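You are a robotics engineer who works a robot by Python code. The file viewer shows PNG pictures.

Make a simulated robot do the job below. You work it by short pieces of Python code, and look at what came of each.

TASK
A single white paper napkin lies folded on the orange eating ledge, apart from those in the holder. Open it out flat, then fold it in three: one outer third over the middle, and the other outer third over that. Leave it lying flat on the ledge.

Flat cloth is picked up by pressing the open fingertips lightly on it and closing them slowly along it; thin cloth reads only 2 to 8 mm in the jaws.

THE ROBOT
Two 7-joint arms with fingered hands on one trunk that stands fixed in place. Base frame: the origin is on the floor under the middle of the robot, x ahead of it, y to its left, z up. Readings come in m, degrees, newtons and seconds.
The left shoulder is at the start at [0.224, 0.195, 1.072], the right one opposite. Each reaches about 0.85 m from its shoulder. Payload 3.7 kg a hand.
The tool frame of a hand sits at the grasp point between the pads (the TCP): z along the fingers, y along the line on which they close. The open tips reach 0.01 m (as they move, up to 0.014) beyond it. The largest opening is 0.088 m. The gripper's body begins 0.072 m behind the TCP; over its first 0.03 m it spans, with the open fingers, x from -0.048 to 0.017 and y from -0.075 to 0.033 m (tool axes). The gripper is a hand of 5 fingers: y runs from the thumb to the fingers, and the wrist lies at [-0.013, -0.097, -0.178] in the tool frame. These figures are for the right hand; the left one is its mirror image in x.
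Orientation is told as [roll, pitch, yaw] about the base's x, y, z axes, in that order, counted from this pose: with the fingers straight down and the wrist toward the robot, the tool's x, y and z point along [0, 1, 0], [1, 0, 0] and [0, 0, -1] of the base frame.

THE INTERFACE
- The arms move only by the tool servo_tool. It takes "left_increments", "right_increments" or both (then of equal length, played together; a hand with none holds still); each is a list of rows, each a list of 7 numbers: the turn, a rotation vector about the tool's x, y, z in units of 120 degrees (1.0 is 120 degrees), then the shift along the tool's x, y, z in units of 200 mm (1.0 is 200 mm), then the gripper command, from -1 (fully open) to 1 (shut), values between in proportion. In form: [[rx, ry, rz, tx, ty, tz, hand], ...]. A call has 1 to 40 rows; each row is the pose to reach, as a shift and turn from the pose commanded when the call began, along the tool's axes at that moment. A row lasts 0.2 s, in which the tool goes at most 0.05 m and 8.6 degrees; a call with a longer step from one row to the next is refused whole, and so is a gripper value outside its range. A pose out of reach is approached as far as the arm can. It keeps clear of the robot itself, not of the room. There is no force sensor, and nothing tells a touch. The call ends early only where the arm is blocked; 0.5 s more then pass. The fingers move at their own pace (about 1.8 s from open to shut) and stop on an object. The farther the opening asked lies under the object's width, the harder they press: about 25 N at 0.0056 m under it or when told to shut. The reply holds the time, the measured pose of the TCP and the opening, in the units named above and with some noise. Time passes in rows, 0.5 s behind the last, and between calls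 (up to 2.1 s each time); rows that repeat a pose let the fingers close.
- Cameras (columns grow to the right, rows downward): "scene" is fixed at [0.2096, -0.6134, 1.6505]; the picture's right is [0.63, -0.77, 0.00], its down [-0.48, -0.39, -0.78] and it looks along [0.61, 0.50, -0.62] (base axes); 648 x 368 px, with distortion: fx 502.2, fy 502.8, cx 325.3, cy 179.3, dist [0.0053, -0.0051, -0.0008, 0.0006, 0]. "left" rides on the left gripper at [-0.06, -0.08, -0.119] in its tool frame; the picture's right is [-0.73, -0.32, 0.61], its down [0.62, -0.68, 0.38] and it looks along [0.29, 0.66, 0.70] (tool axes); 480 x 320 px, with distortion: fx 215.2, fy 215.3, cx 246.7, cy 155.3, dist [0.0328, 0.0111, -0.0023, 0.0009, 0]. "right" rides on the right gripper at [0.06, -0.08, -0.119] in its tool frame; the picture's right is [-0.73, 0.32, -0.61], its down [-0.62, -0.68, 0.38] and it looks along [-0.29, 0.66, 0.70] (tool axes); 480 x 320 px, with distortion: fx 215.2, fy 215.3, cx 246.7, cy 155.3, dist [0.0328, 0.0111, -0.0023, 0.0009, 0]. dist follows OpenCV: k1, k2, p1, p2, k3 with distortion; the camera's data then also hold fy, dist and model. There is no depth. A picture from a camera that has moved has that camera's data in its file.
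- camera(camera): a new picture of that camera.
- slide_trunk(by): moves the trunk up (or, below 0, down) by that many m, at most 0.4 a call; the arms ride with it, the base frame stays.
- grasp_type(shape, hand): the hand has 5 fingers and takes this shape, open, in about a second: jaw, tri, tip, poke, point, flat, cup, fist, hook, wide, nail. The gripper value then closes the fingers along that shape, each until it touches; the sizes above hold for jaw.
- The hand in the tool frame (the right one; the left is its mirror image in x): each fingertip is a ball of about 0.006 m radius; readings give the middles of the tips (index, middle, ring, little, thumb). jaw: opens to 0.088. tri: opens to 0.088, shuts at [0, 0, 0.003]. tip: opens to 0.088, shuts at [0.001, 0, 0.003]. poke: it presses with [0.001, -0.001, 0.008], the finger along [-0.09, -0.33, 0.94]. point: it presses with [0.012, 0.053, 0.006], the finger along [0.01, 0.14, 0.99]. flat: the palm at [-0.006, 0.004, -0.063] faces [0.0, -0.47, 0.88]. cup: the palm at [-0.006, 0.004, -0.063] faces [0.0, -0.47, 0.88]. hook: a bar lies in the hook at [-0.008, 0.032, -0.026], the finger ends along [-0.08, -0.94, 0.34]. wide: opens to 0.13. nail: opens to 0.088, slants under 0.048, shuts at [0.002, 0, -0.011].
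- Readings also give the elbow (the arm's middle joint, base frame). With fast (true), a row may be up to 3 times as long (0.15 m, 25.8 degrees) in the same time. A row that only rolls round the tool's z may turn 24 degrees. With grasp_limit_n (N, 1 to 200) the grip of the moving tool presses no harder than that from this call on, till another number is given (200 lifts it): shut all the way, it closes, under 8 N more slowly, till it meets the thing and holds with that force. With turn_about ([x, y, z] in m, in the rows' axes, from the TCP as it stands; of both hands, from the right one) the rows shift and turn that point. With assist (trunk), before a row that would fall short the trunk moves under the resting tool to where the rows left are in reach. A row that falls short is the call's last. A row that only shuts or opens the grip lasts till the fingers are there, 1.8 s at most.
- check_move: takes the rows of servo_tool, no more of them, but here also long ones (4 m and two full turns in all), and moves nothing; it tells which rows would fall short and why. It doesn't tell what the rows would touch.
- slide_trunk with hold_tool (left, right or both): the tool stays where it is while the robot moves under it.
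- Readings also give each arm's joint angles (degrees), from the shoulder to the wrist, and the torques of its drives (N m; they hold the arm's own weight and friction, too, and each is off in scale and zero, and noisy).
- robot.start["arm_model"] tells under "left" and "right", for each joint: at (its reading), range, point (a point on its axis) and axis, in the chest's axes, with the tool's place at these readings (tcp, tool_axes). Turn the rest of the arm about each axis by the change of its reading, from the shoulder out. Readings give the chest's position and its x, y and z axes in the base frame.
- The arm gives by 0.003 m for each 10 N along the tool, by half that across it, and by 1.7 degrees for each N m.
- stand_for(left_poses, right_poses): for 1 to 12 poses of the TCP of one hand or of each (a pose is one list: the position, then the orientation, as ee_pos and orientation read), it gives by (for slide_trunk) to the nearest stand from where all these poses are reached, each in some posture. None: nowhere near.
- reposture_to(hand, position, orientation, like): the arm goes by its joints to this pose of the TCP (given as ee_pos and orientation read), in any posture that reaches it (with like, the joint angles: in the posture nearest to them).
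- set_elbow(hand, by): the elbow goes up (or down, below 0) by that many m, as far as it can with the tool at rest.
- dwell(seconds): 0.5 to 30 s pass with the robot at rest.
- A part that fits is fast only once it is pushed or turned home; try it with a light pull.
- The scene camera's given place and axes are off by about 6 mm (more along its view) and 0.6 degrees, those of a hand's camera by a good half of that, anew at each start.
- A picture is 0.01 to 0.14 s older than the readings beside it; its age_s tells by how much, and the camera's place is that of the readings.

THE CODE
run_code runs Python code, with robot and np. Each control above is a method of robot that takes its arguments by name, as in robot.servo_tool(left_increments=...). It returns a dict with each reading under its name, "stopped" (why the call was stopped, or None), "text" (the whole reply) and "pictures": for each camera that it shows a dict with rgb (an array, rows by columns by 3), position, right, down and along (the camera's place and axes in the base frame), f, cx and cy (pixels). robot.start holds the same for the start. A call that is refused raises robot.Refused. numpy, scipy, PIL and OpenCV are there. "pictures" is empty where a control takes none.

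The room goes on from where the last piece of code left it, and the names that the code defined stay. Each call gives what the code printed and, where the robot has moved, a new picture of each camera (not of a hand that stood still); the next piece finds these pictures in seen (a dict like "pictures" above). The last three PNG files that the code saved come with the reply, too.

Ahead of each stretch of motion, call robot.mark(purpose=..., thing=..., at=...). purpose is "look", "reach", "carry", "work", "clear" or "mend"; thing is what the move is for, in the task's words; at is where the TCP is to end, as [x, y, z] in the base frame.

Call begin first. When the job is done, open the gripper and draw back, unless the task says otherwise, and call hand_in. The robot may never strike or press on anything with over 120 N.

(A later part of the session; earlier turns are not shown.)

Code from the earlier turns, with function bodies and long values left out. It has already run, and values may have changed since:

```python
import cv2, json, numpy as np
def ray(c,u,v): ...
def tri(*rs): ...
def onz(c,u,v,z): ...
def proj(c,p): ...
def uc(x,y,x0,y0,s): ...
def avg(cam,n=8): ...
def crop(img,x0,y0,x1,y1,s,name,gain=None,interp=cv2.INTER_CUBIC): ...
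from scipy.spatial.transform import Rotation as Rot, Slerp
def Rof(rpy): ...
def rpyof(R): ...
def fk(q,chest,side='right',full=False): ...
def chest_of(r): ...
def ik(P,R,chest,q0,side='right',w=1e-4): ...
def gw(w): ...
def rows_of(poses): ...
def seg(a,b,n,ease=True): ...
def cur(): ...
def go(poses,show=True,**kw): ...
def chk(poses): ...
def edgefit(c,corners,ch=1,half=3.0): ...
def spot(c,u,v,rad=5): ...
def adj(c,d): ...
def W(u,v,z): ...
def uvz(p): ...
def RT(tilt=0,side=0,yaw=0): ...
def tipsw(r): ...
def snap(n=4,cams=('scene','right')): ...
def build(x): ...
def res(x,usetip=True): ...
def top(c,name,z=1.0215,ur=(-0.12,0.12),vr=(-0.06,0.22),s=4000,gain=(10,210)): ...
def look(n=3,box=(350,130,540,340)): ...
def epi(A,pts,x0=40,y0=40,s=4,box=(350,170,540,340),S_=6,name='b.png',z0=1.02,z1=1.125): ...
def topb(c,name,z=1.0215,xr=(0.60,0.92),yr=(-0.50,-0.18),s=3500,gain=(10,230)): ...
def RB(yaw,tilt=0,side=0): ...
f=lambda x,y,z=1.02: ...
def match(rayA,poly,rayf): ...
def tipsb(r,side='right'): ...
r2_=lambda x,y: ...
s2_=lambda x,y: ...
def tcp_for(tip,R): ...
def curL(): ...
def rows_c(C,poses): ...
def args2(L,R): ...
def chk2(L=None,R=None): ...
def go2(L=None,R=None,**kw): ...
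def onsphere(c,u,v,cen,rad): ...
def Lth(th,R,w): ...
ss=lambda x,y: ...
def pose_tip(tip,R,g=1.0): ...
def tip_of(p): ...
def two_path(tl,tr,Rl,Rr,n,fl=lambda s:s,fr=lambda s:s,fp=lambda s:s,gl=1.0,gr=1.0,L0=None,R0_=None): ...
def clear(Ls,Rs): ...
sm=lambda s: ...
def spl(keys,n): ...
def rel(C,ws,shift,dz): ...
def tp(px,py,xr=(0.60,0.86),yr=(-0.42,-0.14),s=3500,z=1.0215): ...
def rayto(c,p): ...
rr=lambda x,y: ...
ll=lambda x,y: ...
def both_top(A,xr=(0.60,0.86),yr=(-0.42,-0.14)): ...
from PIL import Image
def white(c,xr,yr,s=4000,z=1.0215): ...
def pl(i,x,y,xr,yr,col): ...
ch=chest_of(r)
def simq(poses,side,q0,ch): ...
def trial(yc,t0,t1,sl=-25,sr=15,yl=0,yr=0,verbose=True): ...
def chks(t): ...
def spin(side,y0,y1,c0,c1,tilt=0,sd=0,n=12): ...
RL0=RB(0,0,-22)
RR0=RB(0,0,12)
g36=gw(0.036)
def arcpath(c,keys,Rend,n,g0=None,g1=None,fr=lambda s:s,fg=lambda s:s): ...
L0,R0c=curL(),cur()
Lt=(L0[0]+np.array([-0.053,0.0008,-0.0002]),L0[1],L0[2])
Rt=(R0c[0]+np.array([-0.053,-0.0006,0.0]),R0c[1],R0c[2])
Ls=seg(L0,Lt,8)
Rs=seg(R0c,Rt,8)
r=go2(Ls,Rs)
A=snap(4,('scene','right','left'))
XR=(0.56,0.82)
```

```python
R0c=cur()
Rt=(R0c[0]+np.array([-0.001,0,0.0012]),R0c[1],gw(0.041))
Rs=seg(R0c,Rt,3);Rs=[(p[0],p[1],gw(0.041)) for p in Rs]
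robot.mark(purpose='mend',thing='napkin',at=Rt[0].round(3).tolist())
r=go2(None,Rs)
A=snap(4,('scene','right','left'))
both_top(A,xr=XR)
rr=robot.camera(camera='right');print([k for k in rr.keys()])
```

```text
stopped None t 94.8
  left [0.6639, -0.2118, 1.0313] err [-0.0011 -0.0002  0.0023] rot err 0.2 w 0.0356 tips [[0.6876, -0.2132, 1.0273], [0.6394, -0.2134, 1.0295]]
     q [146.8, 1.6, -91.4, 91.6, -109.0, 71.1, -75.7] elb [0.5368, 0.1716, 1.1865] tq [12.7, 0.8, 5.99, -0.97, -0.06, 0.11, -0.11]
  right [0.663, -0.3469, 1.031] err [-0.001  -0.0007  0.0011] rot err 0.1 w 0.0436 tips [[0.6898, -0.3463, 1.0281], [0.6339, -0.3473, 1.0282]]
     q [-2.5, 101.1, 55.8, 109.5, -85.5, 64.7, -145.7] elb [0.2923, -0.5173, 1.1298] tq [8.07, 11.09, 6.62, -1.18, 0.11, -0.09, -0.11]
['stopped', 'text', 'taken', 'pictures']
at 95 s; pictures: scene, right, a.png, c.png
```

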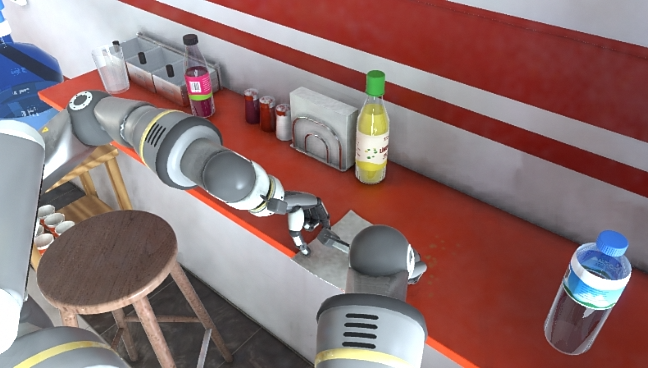

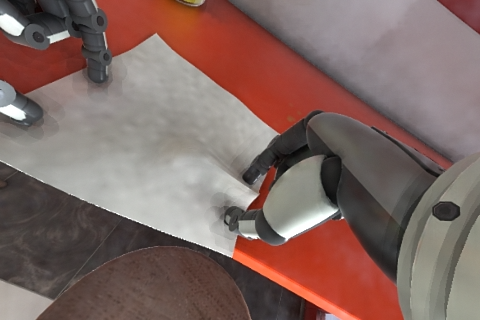

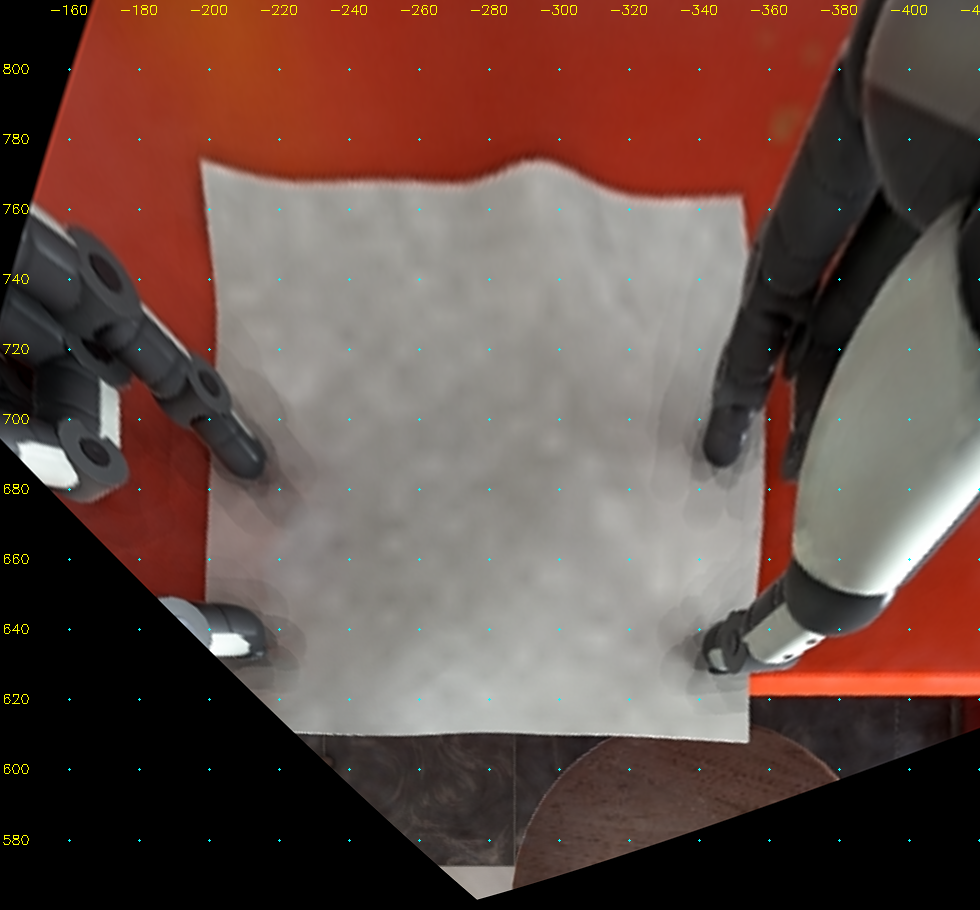

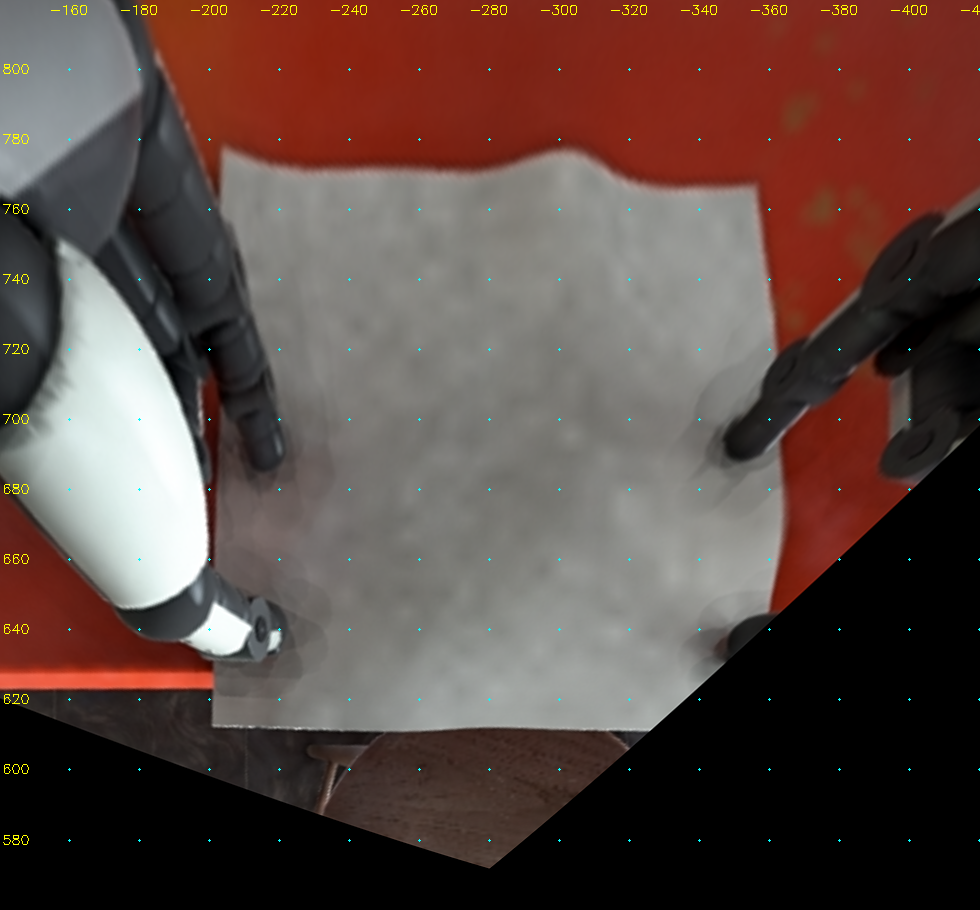

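```python
def thumb_of(p,w): return p[0]+p[1]@np.array([0,-(w/2+0.006),0.002])
def index_of(p,w): return p[0]+p[1]@np.array([0,(w/2+0.006),0.003])
wof=lambda g:(1-g)*0.044
def thumbpath(c,keys,Rend,n,w1,fr=lambda s:s,fw=lambda s:s):
    w0=wof(c[2]);pts=spl([thumb_of(c,w0)]+[np.array(k) for k in keys],n)
    sl=Slerp([0,1],Rot.from_matrix([c[1],Rend]));out=[]
    for i,p in enumerate(pts):
        s=(i+1)/n;w=w0+(w1-w0)*float(np.clip(fw(s),0,1))
        out.append(Lth(p,sl(float(np.clip(fr(s),0,1))).as_matrix(),w))
    return out
RL1=RB(0,-45,-22);RR1=RB(0,-45,12)
def keys(x0,y,dx=0): return [(x0-0.002,y,1.0365),(0.612+dx,y,1.0385),(0.597+dx,y,1.028),(0.597+dx,y,1.013),(0.606+dx,y,1.007),(0.616+dx,y,1.007)]
fw=lambda s:(s-0.2)/0.25
Ls=thumbpath(curL(),keys(0.640,-0.213),RL1,13,0.026,fr=lambda s:(s-0.05)/0.7,fw=fw)
Rs=thumbpath(cur(),keys(0.637,-0.344,-0.001),RR1,13,0.026,fr=lambda s:(s-0.05)/0.7,fw=fw)
for a,b in zip(Ls,Rs): print(thumb_of(a,wof(a[2])).round(4),index_of(a,wof(a[2])).round(4),thumb_of(b,wof(b[2])).round(4),index_of(b,wof(b[2])).round(4),round(wof(b[2]),4))
t=chk2(Ls,Rs);print(t,min(clear(Ls,Rs)))
```

```text
[ 0.6401 -0.2126  1.0314] [ 0.6881 -0.213   1.0319] [ 0.6368 -0.3449  1.0321] [ 0.6898 -0.3447  1.0327] 0.041
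[ 0.6382 -0.213   1.0362] [ 0.686  -0.2134  1.0409] [ 0.6349 -0.344   1.0366] [ 0.6877 -0.3438  1.0418] 0.041
[ 0.6337 -0.2132  1.0398] [ 0.6797 -0.2136  1.0483] [ 0.6304 -0.3435  1.0398] [ 0.6807 -0.3433  1.0491] 0.0392
[ 0.6261 -0.2132  1.041 ] [ 0.6683 -0.2136  1.0526] [ 0.6229 -0.3435  1.0407] [ 0.6678 -0.3433  1.053 ] 0.0345
[ 0.6166 -0.2131  1.0398] [ 0.6548 -0.2134  1.0538] [ 0.6136 -0.3439  1.0392] [ 0.6529 -0.3437  1.0537] 0.0299
[ 0.6071 -0.213   1.0367] [ 0.6416 -0.2133  1.0528] [ 0.6046 -0.3441  1.0361] [ 0.6391 -0.3439  1.0521] 0.026
[ 0.5997 -0.213   1.0318] [ 0.6326 -0.2134  1.0508] [ 0.5979 -0.344   1.0309] [ 0.6308 -0.3438  1.0499] 0.026
[ 0.5956 -0.213   1.0241] [ 0.6268 -0.2134  1.0459] [ 0.5944 -0.344   1.0231] [ 0.6256 -0.3438  1.0448] 0.026
[ 0.5958 -0.213   1.0155] [ 0.625  -0.2134  1.0399] [ 0.5951 -0.344   1.0148] [ 0.6243 -0.3438  1.0392] 0.026
[ 0.6003 -0.213   1.0095] [ 0.6279 -0.2134  1.0357] [ 0.5998 -0.344   1.0092] [ 0.6273 -0.3438  1.0354] 0.026
[ 0.6065 -0.213   1.0069] [ 0.634  -0.2134  1.0331] [ 0.6058 -0.344   1.0068] [ 0.6333 -0.3438  1.033 ] 0.026
[ 0.6119 -0.213   1.0066] [ 0.6394 -0.2134  1.0328] [ 0.611  -0.344   1.0066] [ 0.6386 -0.3438  1.0328] 0.026
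[ 0.616 -0.213  1.007] [ 0.6435 -0.2134  1.0332] [ 0.615 -0.344  1.007] [ 0.6426 -0.3438  1.0332] 0.026
every row is in reach
left fingertips at the last pose, as now bent (base frame): [[0.647, -0.214, 1.036], [0.602, -0.192, 1.043], [0.598, -0.176, 1.043], [0.596, -0.165, 1.043], [0.612, -0.214, 1.002]]
right fingertips at the last pose, as now bent (base frame): [[0.64, -0.343, 1.031], [0.596, -0.361, 1.049], [0.592, -0.376, 1.048], [0.59, -0.385, 1.049], [0.616, -0.343, 1.007]] 0.087
at 95 s; pictures: scene
```

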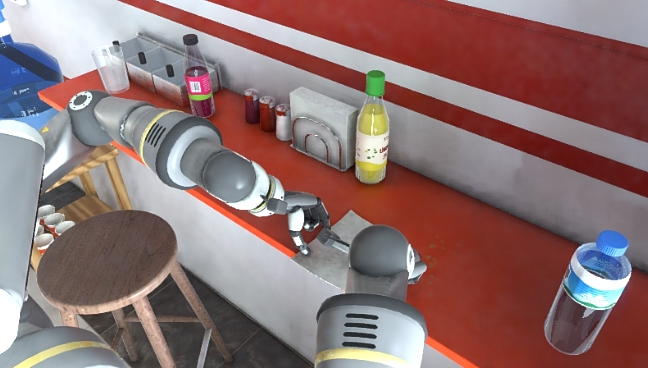

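```python
A=snap(4,('scene','right','left'))
both_top(A,xr=XR)
print(robot.camera(camera='right')['text'])
print(chk2(None,[cur()]))
```

```text
taken
every row is in reach
right fingertips at the last pose, as now bent (base frame): [[0.681, -0.345, 1.028], [0.662, -0.363, 1.071], [0.659, -0.378, 1.074], [0.658, -0.387, 1.076], [0.647, -0.345, 1.028]]
at 95 s; pictures: scene, a.png, c.png
```

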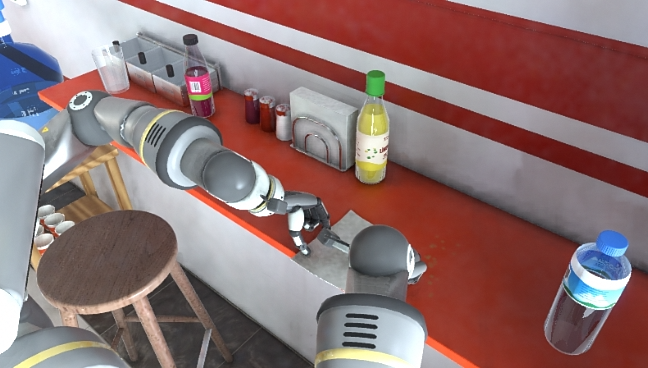

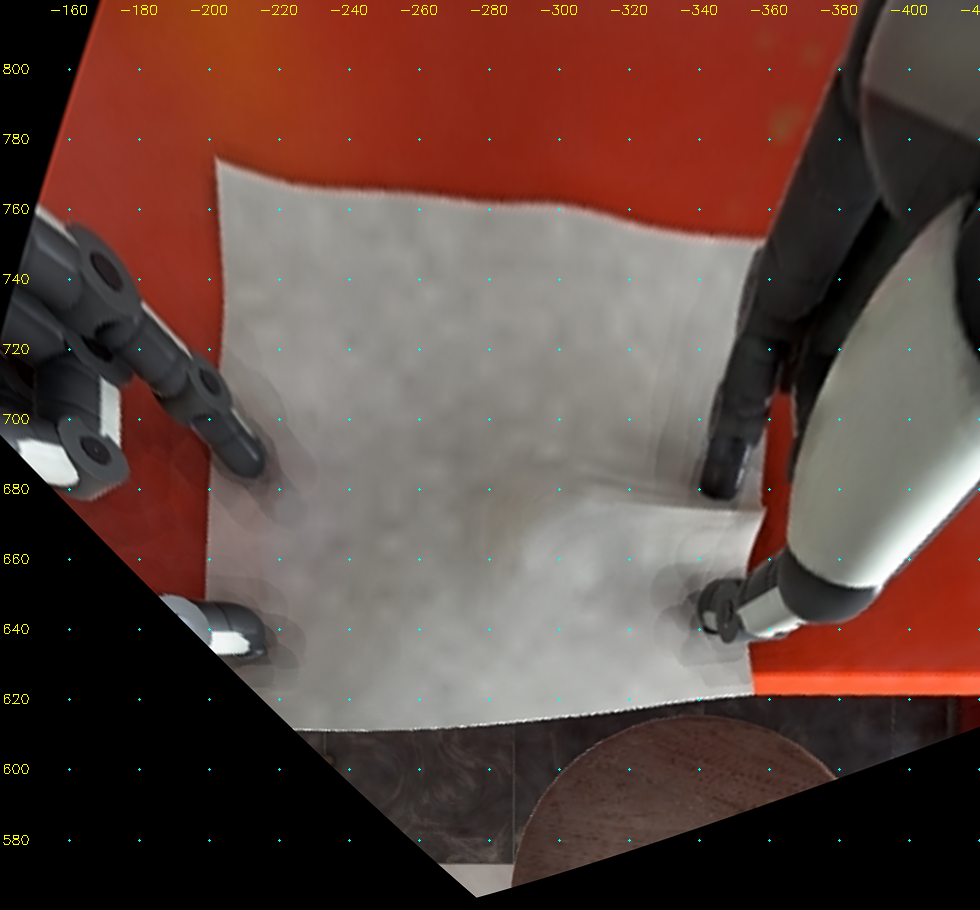

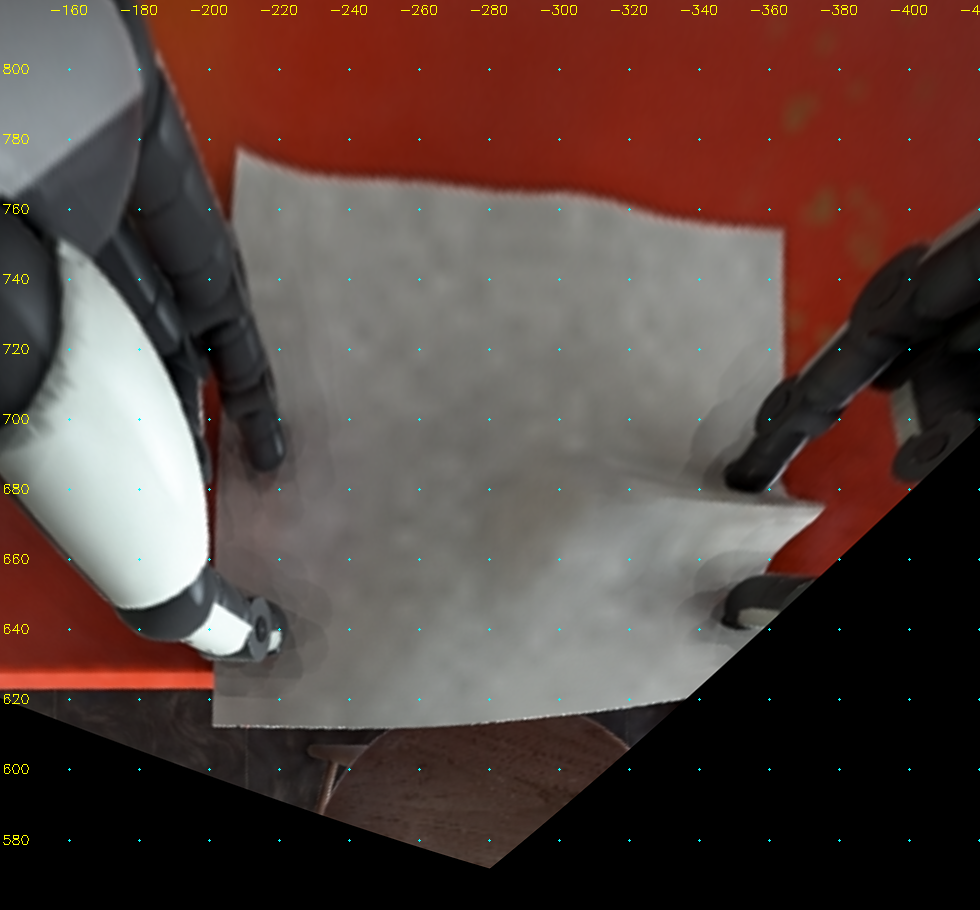

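```python
c=cur();hold=(c[0]+np.array([0.0005,0,-0.0003]),c[1],gw(0.045))
robot.mark(purpose='reach',thing='near edge of the napkin',at=[0.626,-0.344,1.022])
Ls=[curL()]*4+thumbpath(curL(),keys(0.640,-0.213),RL1,13,0.026,fr=lambda s:(s-0.05)/0.7,fw=fw)
Rs=[hold]*4+thumbpath(hold,keys(0.636,-0.344,-0.001),RR1,13,0.026,fr=lambda s:(s-0.05)/0.7,fw=fw)
print(chks(chk2(Ls,Rs)))
r=go2(Ls,Rs)
A=snap(4,('scene','right','left'))
both_top(A,xr=XR)
```

```text
every row is in reach
left 
stopped None t 99.8
  left [0.6275, -0.2112, 1.0227] err [-0.0006  0.0011  0.001 ] rot err 0.2 w 0.0288 tips [[0.643, -0.2126, 1.0342], [0.6156, -0.2117, 1.0081]]
     q [140.8, -3.3, -100.6, 114.7, -163.7, 96.1, -57.8] elb [0.5457, 0.1456, 1.1489] tq [13.1, 1.84, 7.95, -1.08, -0.68, 0.21, -0.02]
  right [0.6287, -0.3446, 1.0204] err [ 0.0016 -0.0002 -0.0014] rot err 0.2 w 0.0219 tips [[0.6445, -0.3438, 1.0307], [0.616, -0.3438, 1.0043]]
     q [1.0, 65.5, 48.6, 136.8, -131.9, 34.1, -138.5] elb [0.1712, -0.5073, 0.9618] tq [3.49, 11.66, 6.52, 0.8, -0.1, -0.59, 0.02]
at 100 s; pictures: scene, right, left, a.png, c.png
```

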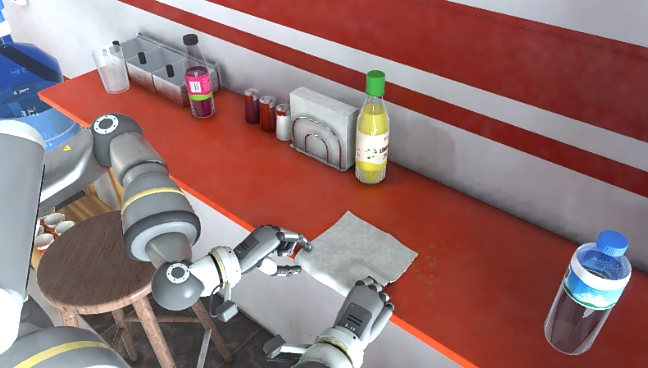

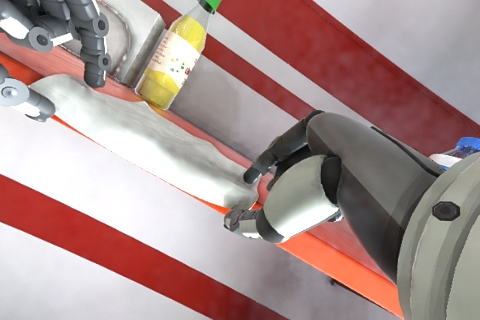

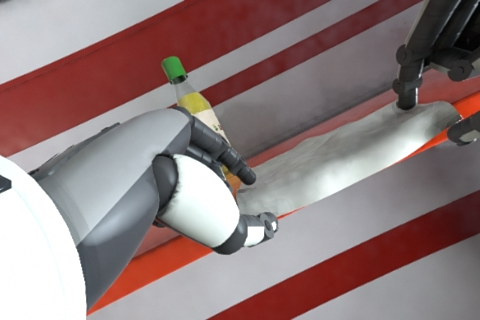

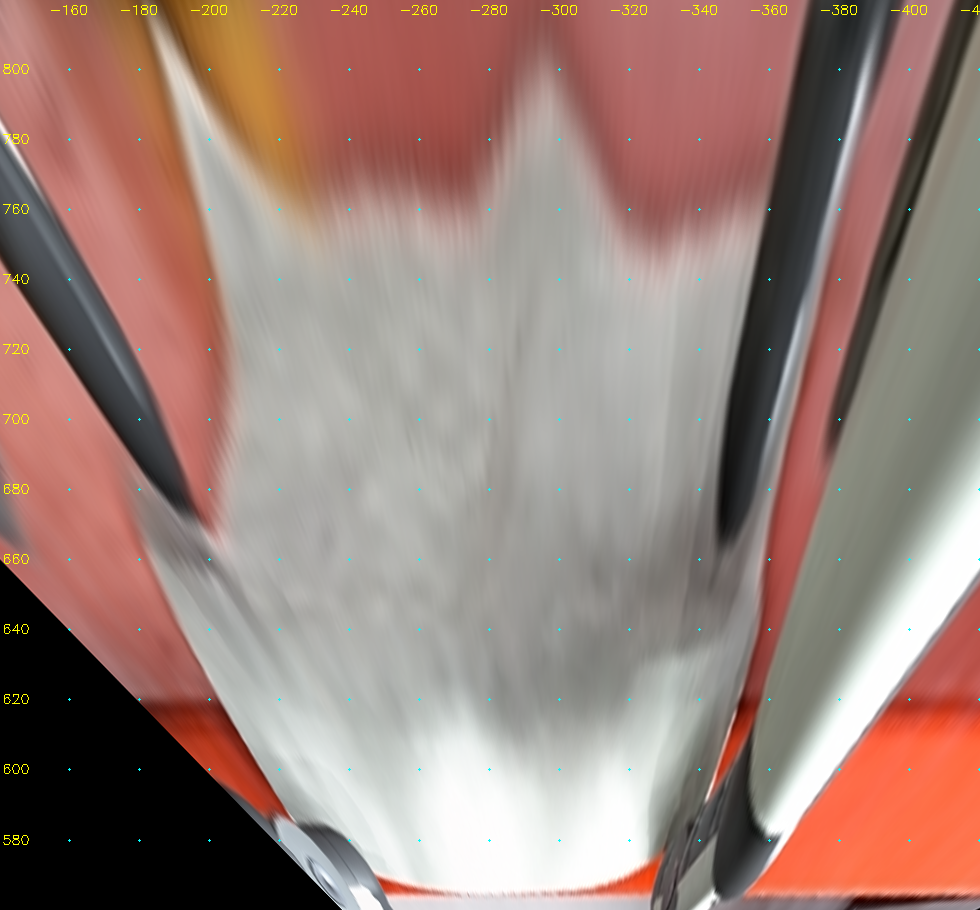

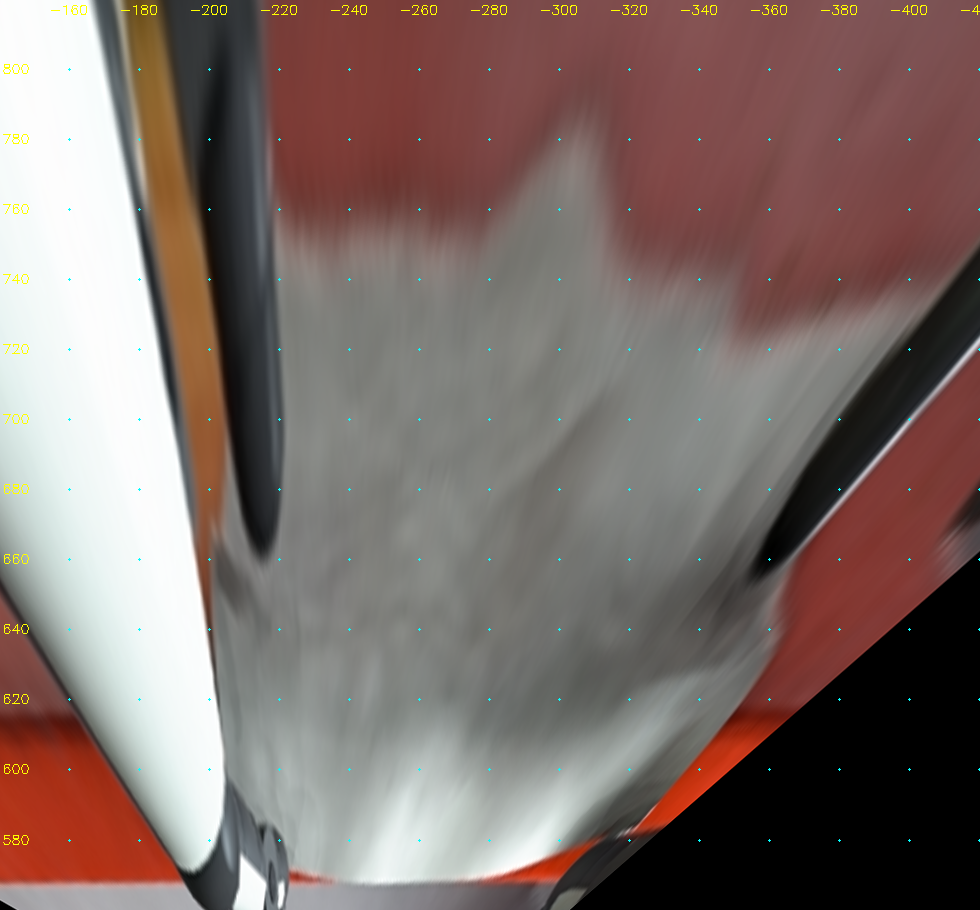

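```python
A=snap(6,('scene','right','left'))
crop(A['right']['raw'],0,40,320,260,4,'a.png')
crop(A['left']['raw'],190,60,480,260,4,'c.png')
crop(A['scene']['raw'],260,190,440,330,7,'s.png')
print(A['right']['position'],A['left']['position'])
print(chk2([curL()],[cur()]))
```

```text
[ 0.4745 -0.3075  1.0541] [ 0.4791 -0.2235  1.0578]
every row is in reach
left fingertips at the last pose, as now bent (base frame): [[0.643, -0.214, 1.033], [0.602, -0.192, 1.043], [0.598, -0.176, 1.043], [0.597, -0.165, 1.042], [0.615, -0.213, 1.007]]
right fingertips at the last pose, as now bent (base frame): [[0.644, -0.344, 1.032], [0.598, -0.36, 1.045], [0.594, -0.375, 1.046], [0.591, -0.386, 1.048], [0.616, -0.344, 1.005]]
at 100 s; pictures: scene, a.png, c.png, s.png
```

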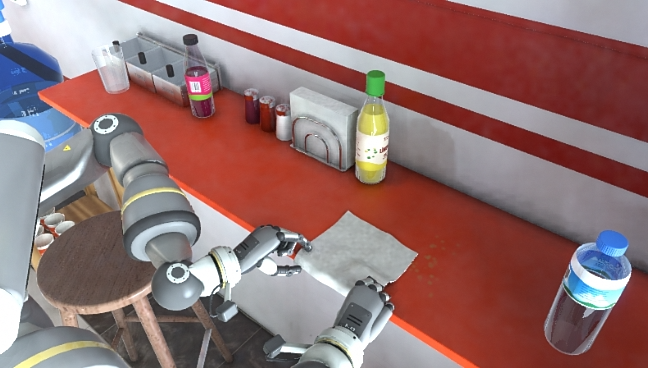

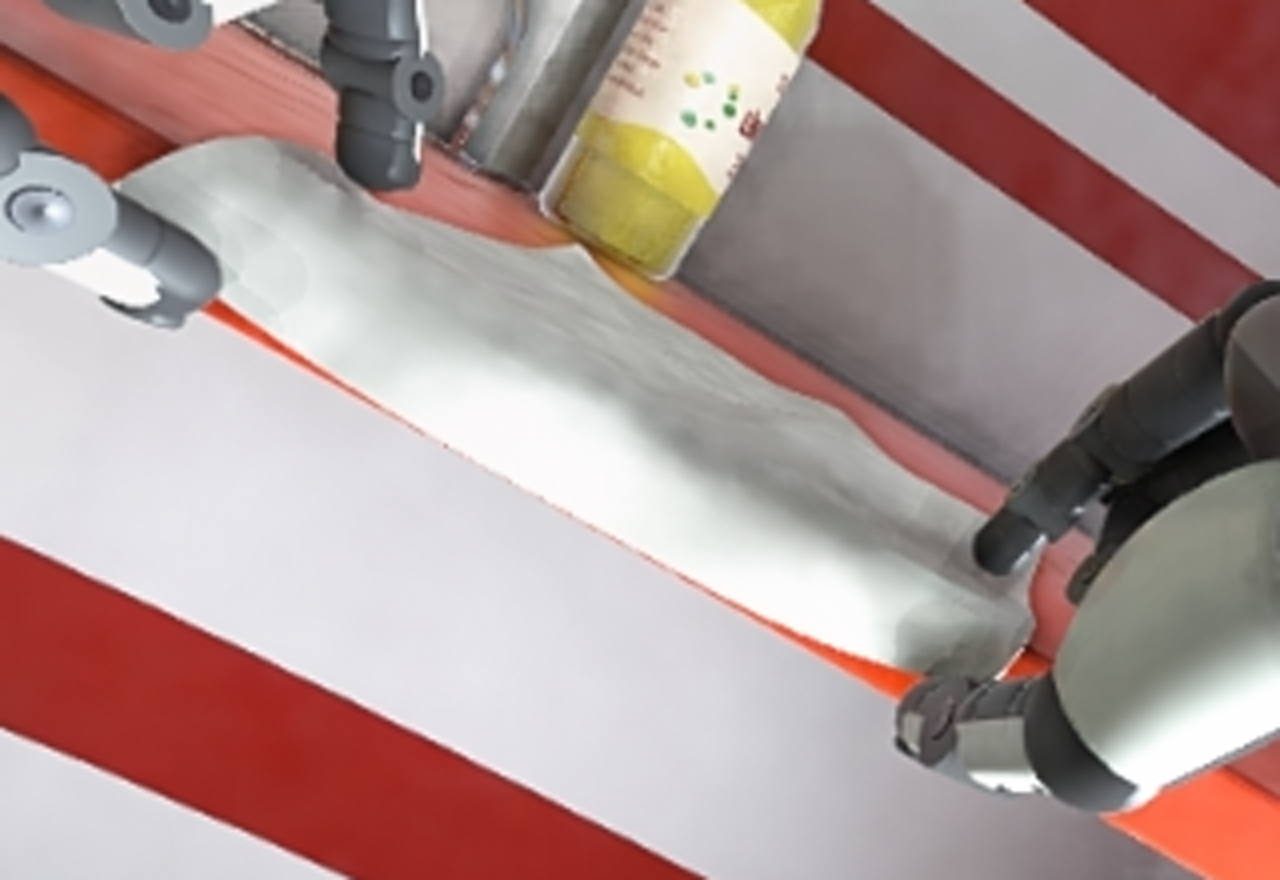

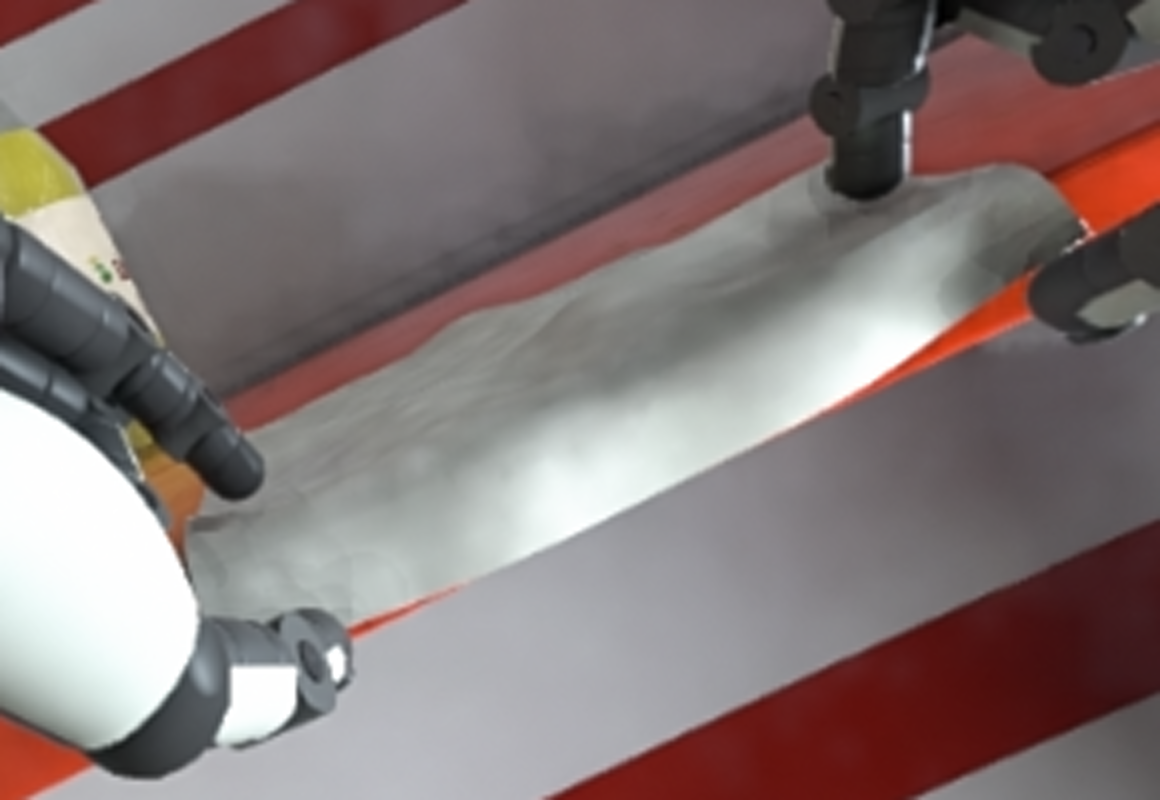

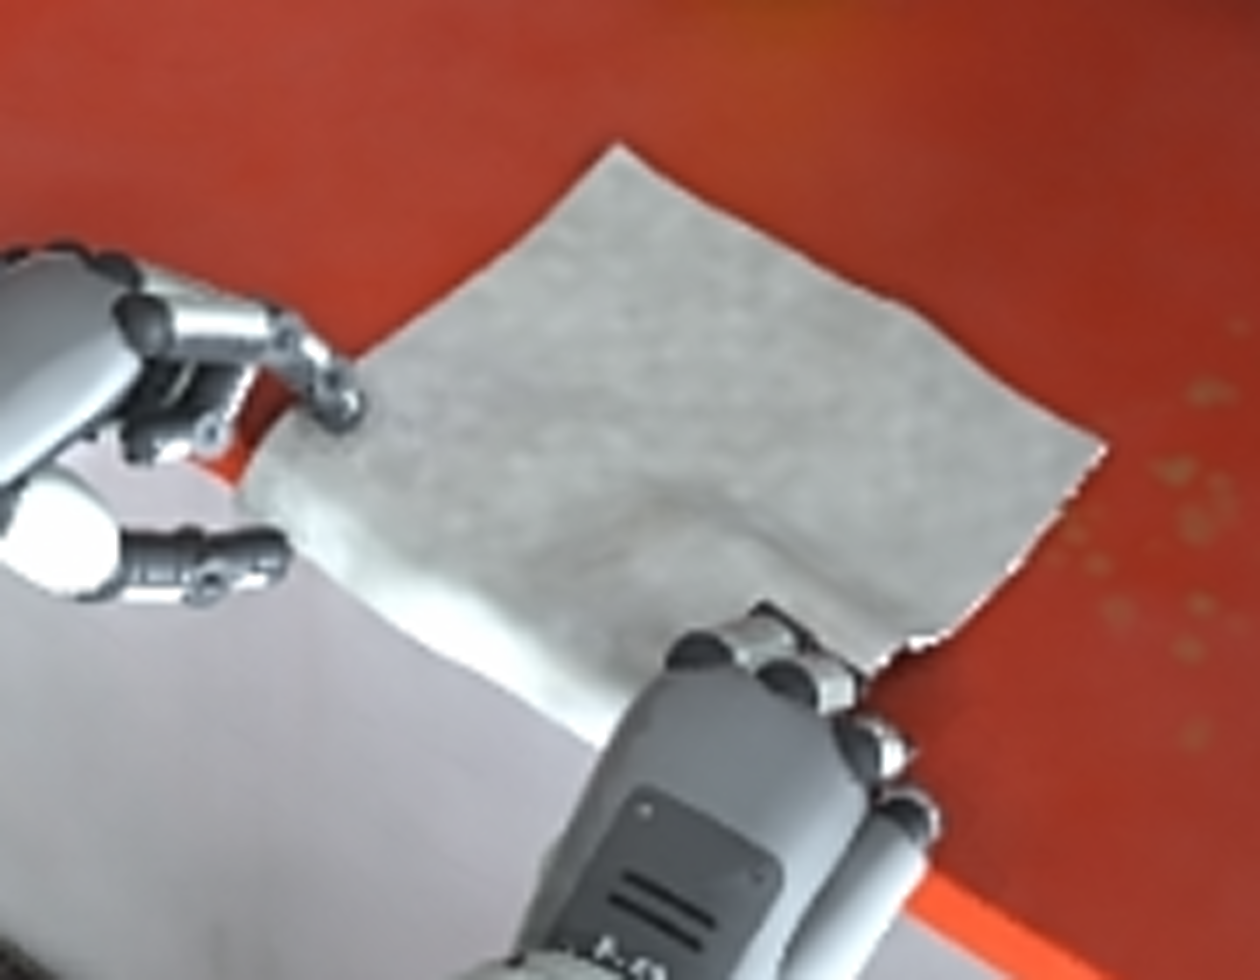

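```python
def cp(x,y,x0,y0,s): return (x0+(x+.5)/s-.5,y0+(y+.5)/s-.5)
S=lambda x,y:ray(A['scene'],*cp(x,y,260,190,7));Rr_=lambda x,y:ray(A['right'],*cp(x,y,0,40,4));Lr_=lambda x,y:ray(A['left'],*cp(x,y,190,60,4))
print('FL',tri(S(618,143),Rr_(580,245)))
print('FR',onz(A['scene'],*cp(1108,447,260,190,7),1.0215))
def hit_curve(r0,rays):
    best=None
    for i in range(len(rays)-1):
        for s in np.linspace(0,1,30):
            d=rays[i][1]*(1-s)+rays[i+1][1]*s;d/=np.linalg.norm(d)
            p,e=tri(r0,(rays[i][0],d))
            if best is None or e[0]<best[1][0]:best=(p,e)
    return best
edgeR=[Rr_(*p) for p in [(150,255),(215,298),(330,372),(450,447),(570,513),(700,584),(800,635),(915,676),(995,680)]]
for p in [(300,557),(360,607),(440,655),(520,693),(595,746)]:
    print(p,hit_curve(S(*p),edgeR))
print('NR',tri(Rr_(995,682),Lr_(1088,235)))
print('NL',tri(Rr_(110,188),S(236,500)))
print('R side hump',tri(Rr_(1032,622),Lr_(1010,165)))
for nm,p in (('Lthumb',[0.615,-0.213,1.007]),('Rthumb',[0.616,-0.344,1.005]),('Lidx',[0.643,-0.214,1.033]),('Ridx',[0.644,-0.344,1.032])):
    print(nm,((proj(A['right'],np.array(p))-[0,40])*4).round(),((proj(A['left'],np.array(p))-[190,60])*4).round(),((proj(A['scene'],np.array(p))-[260,190])*7).round())
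topb(A['scene'],'c.png',xr=XR,yr=(-0.42,-0.14),gain=(10,255))
```

```text
FL (array([ 0.7632, -0.2028,  1.0263]), [0.0002, 0.0002])
FR [ 0.7561 -0.356   1.0215]
(300, 557) (array([ 0.619 , -0.2193,  1.0042]), [0.0, 0.0])
(360, 607) (array([ 0.6169, -0.2399,  1.0035]), [0.0, 0.0])
(440, 655) (array([ 0.6188, -0.2627,  1.002 ]), [0.0001, 0.0001])
(520, 693) (array([ 0.6226, -0.2836,  1.0009]), [0.0001, 0.0001])
(595, 746) (array([ 0.6208, -0.3068,  1.0022]), [0.0001, 0.0001])
NR (array([ 0.6122, -0.3478,  1.0133]), [0.0018, 0.0018])
NL (array([ 0.6178, -0.1998,  1.0116]), [0.0003, 0.0003])
R side hump (array([ 0.6217, -0.3503,  1.0246]), [0.0007, 0.0007])
Lthumb [[177. 267.]] [[287. 637.]] [[266. 544.]]
Rthumb [[941. 710.]] [[1051.  286.]] [[713. 836.]]
Lidx [[393. 161.]] [[219. 463.]] [[344. 403.]]
Ridx [[1007.  543.]] [[844. 163.]] [[794. 678.]]
at 100 s; pictures: c.png
```

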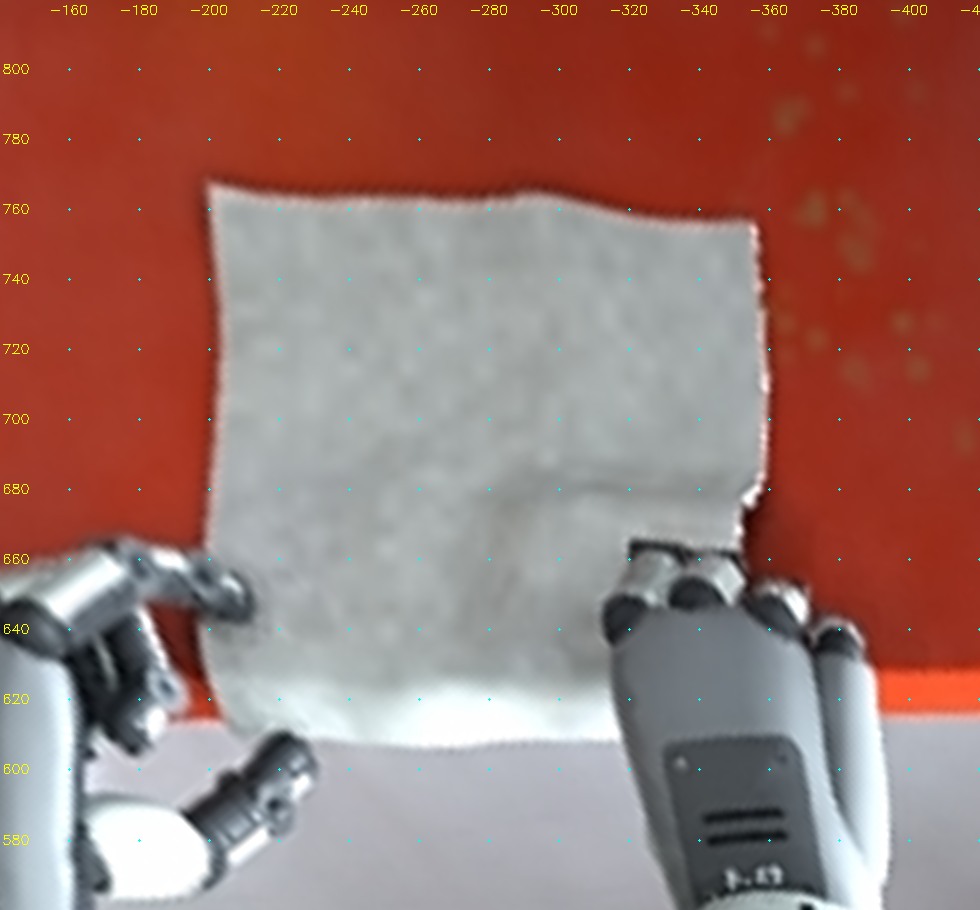

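```python
A=snap(12,('scene','right','left'))
def cr(c,x0,y0,x1,y1,s,gain=(0,255)):
    im=cv2.resize(c['raw'][y0:y1,x0:x1].astype(np.float32),None,fx=s,fy=s,interpolation=cv2.INTER_CUBIC)
    return np.clip((im-gain[0])*255/(gain[1]-gain[0]),0,255).astype(np.uint8)
a=np.hstack([cr(A['right'],205,175,275,245,9,(20,200)),cr(A['left'],410,85,480,155,9,(20,200))])
b=np.hstack([cr(A['right'],5,65,75,135,9),cr(A['left'],225,175,295,245,9)])
Image.fromarray(a).save('a.png');Image.fromarray(b).save('c.png')
# slab edges
print('slab top edge / bottom edge at x=0.629')
for p in [(1250,775),(1230,880),(0,50),(30,130)]:
    o,d=Rr_(*p);print(p,(o+d*(0.629-o[0])/d[0]).round(4))
```

```text
slab top edge / bottom edge at x=0.629
(1250, 775) [ 0.629  -0.4057  1.0201]
(1230, 880) [ 0.629  -0.4145  1.0002]
(0, 50) [ 0.629  -0.1717  1.0184]
(30, 130) [ 0.629  -0.1791  1.0101]
at 100 s; pictures: a.png, c.png
```

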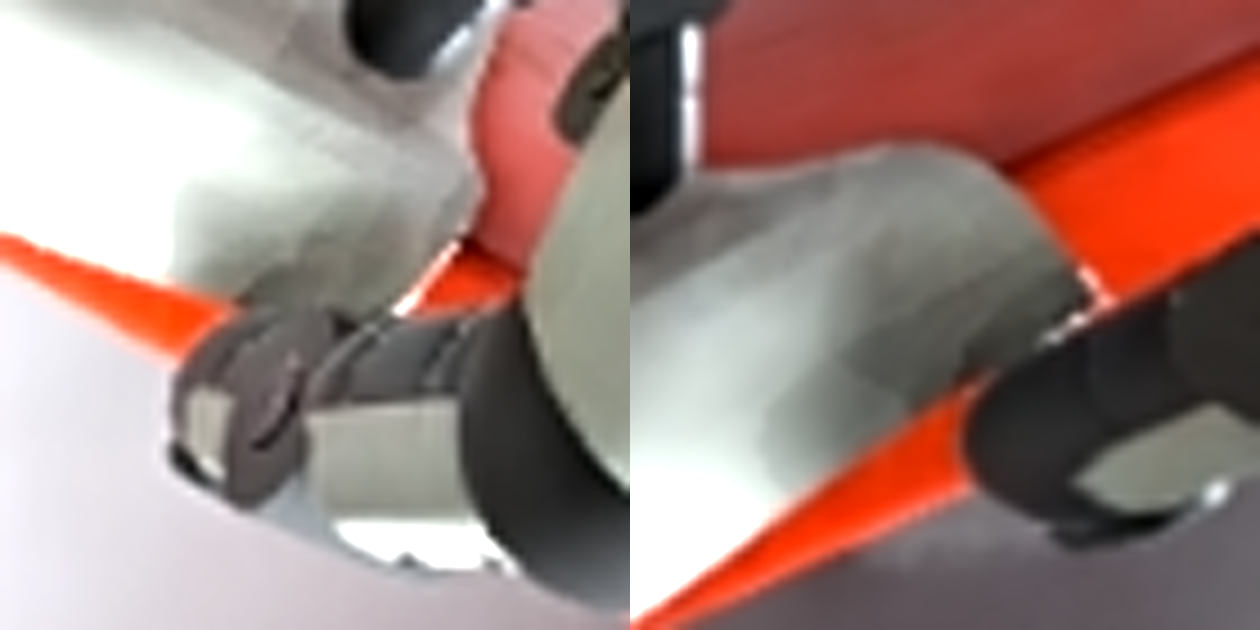

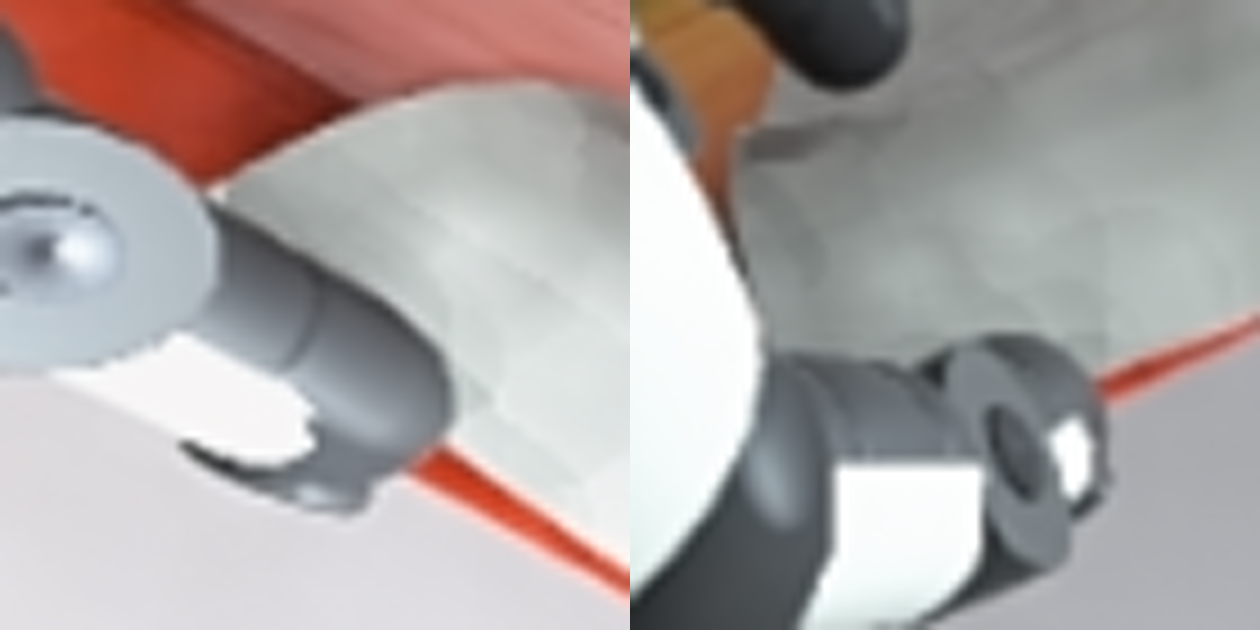

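```python
Ls=thumbpath(curL(),[(0.606,-0.2135,1.001),(0.601,-0.2135,0.9935)],RL1,5,0.045,fw=lambda s:s*1.25)
Rs=thumbpath(cur(),[(0.6132,-0.3435,1.0115),(0.6145,-0.3435,1.0158),(0.6195,-0.3435,1.0172)],RR1,5,0.026)
for a,b in zip(Ls,Rs): print(thumb_of(a,wof(a[2])).round(4),index_of(a,wof(a[2])).round(4),thumb_of(b,wof(b[2])).round(4),index_of(b,wof(b[2])).round(4))
print(chks(chk2(Ls,Rs)))
robot.mark(purpose='mend',thing='near edge of the napkin',at=Rs[-1][0].round(3).tolist())
r=go2(Ls,Rs)
A=snap(6,('scene','right','left'))
crop(A['right']['raw'],0,40,320,260,4,'a.png')
crop(A['left']['raw'],190,60,480,260,4,'c.png')
crop(A['scene']['raw'],260,190,440,330,7,'s.png')
```

```text
[ 0.6131 -0.2132  1.0057] [ 0.644  -0.2135  1.0353] [ 0.614  -0.3437  1.0089] [ 0.6415 -0.3435  1.0351]
[ 0.609  -0.2134  1.0034] [ 0.6433 -0.2138  1.0364] [ 0.6132 -0.3435  1.0121] [ 0.6407 -0.3433  1.0383]
[ 0.6051 -0.2135  1.0001] [ 0.6427 -0.2139  1.0363] [ 0.6143 -0.3435  1.0156] [ 0.6419 -0.3433  1.0418]
[ 0.6025 -0.2135  0.9962] [ 0.6435 -0.2139  1.0359] [ 0.6172 -0.3435  1.017 ] [ 0.6447 -0.3433  1.0432]
[ 0.601  -0.2135  0.9935] [ 0.642  -0.2139  1.0331] [ 0.6195 -0.3435  1.0172] [ 0.6471 -0.3433  1.0434]
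every row is in reach
left 
stopped None t 101.3
  left [0.6201, -0.2116, 1.0141] err [ 0.0003  0.0012 -0.0009] rot err 0.2 w 0.0434 tips [[0.6414, -0.2131, 1.0324], [0.6015, -0.2127, 0.992]]
     q [140.2, -4.1, -101.2, 115.6, -164.2, 97.6, -57.0] elb [0.5479, 0.1436, 1.1429] tq [12.46, 1.12, 7.12, -0.86, -0.84, 0.29, 0.0]
  right [0.633, -0.3445, 1.0315] err [ 0.0014 -0.0006 -0.0005] rot err 0.2 w 0.0219 tips [[0.6488, -0.3436, 1.0418], [0.6203, -0.3437, 1.0154]]
     q [1.8, 67.2, 49.3, 136.2, -130.9, 35.0, -137.8] elb [0.1782, -0.5116, 0.9713] tq [3.11, 11.03, 6.68, 0.6, -0.19, -0.67, -0.02]
at 101 s; pictures: scene, right, left, a.png, c.png, s.png
```

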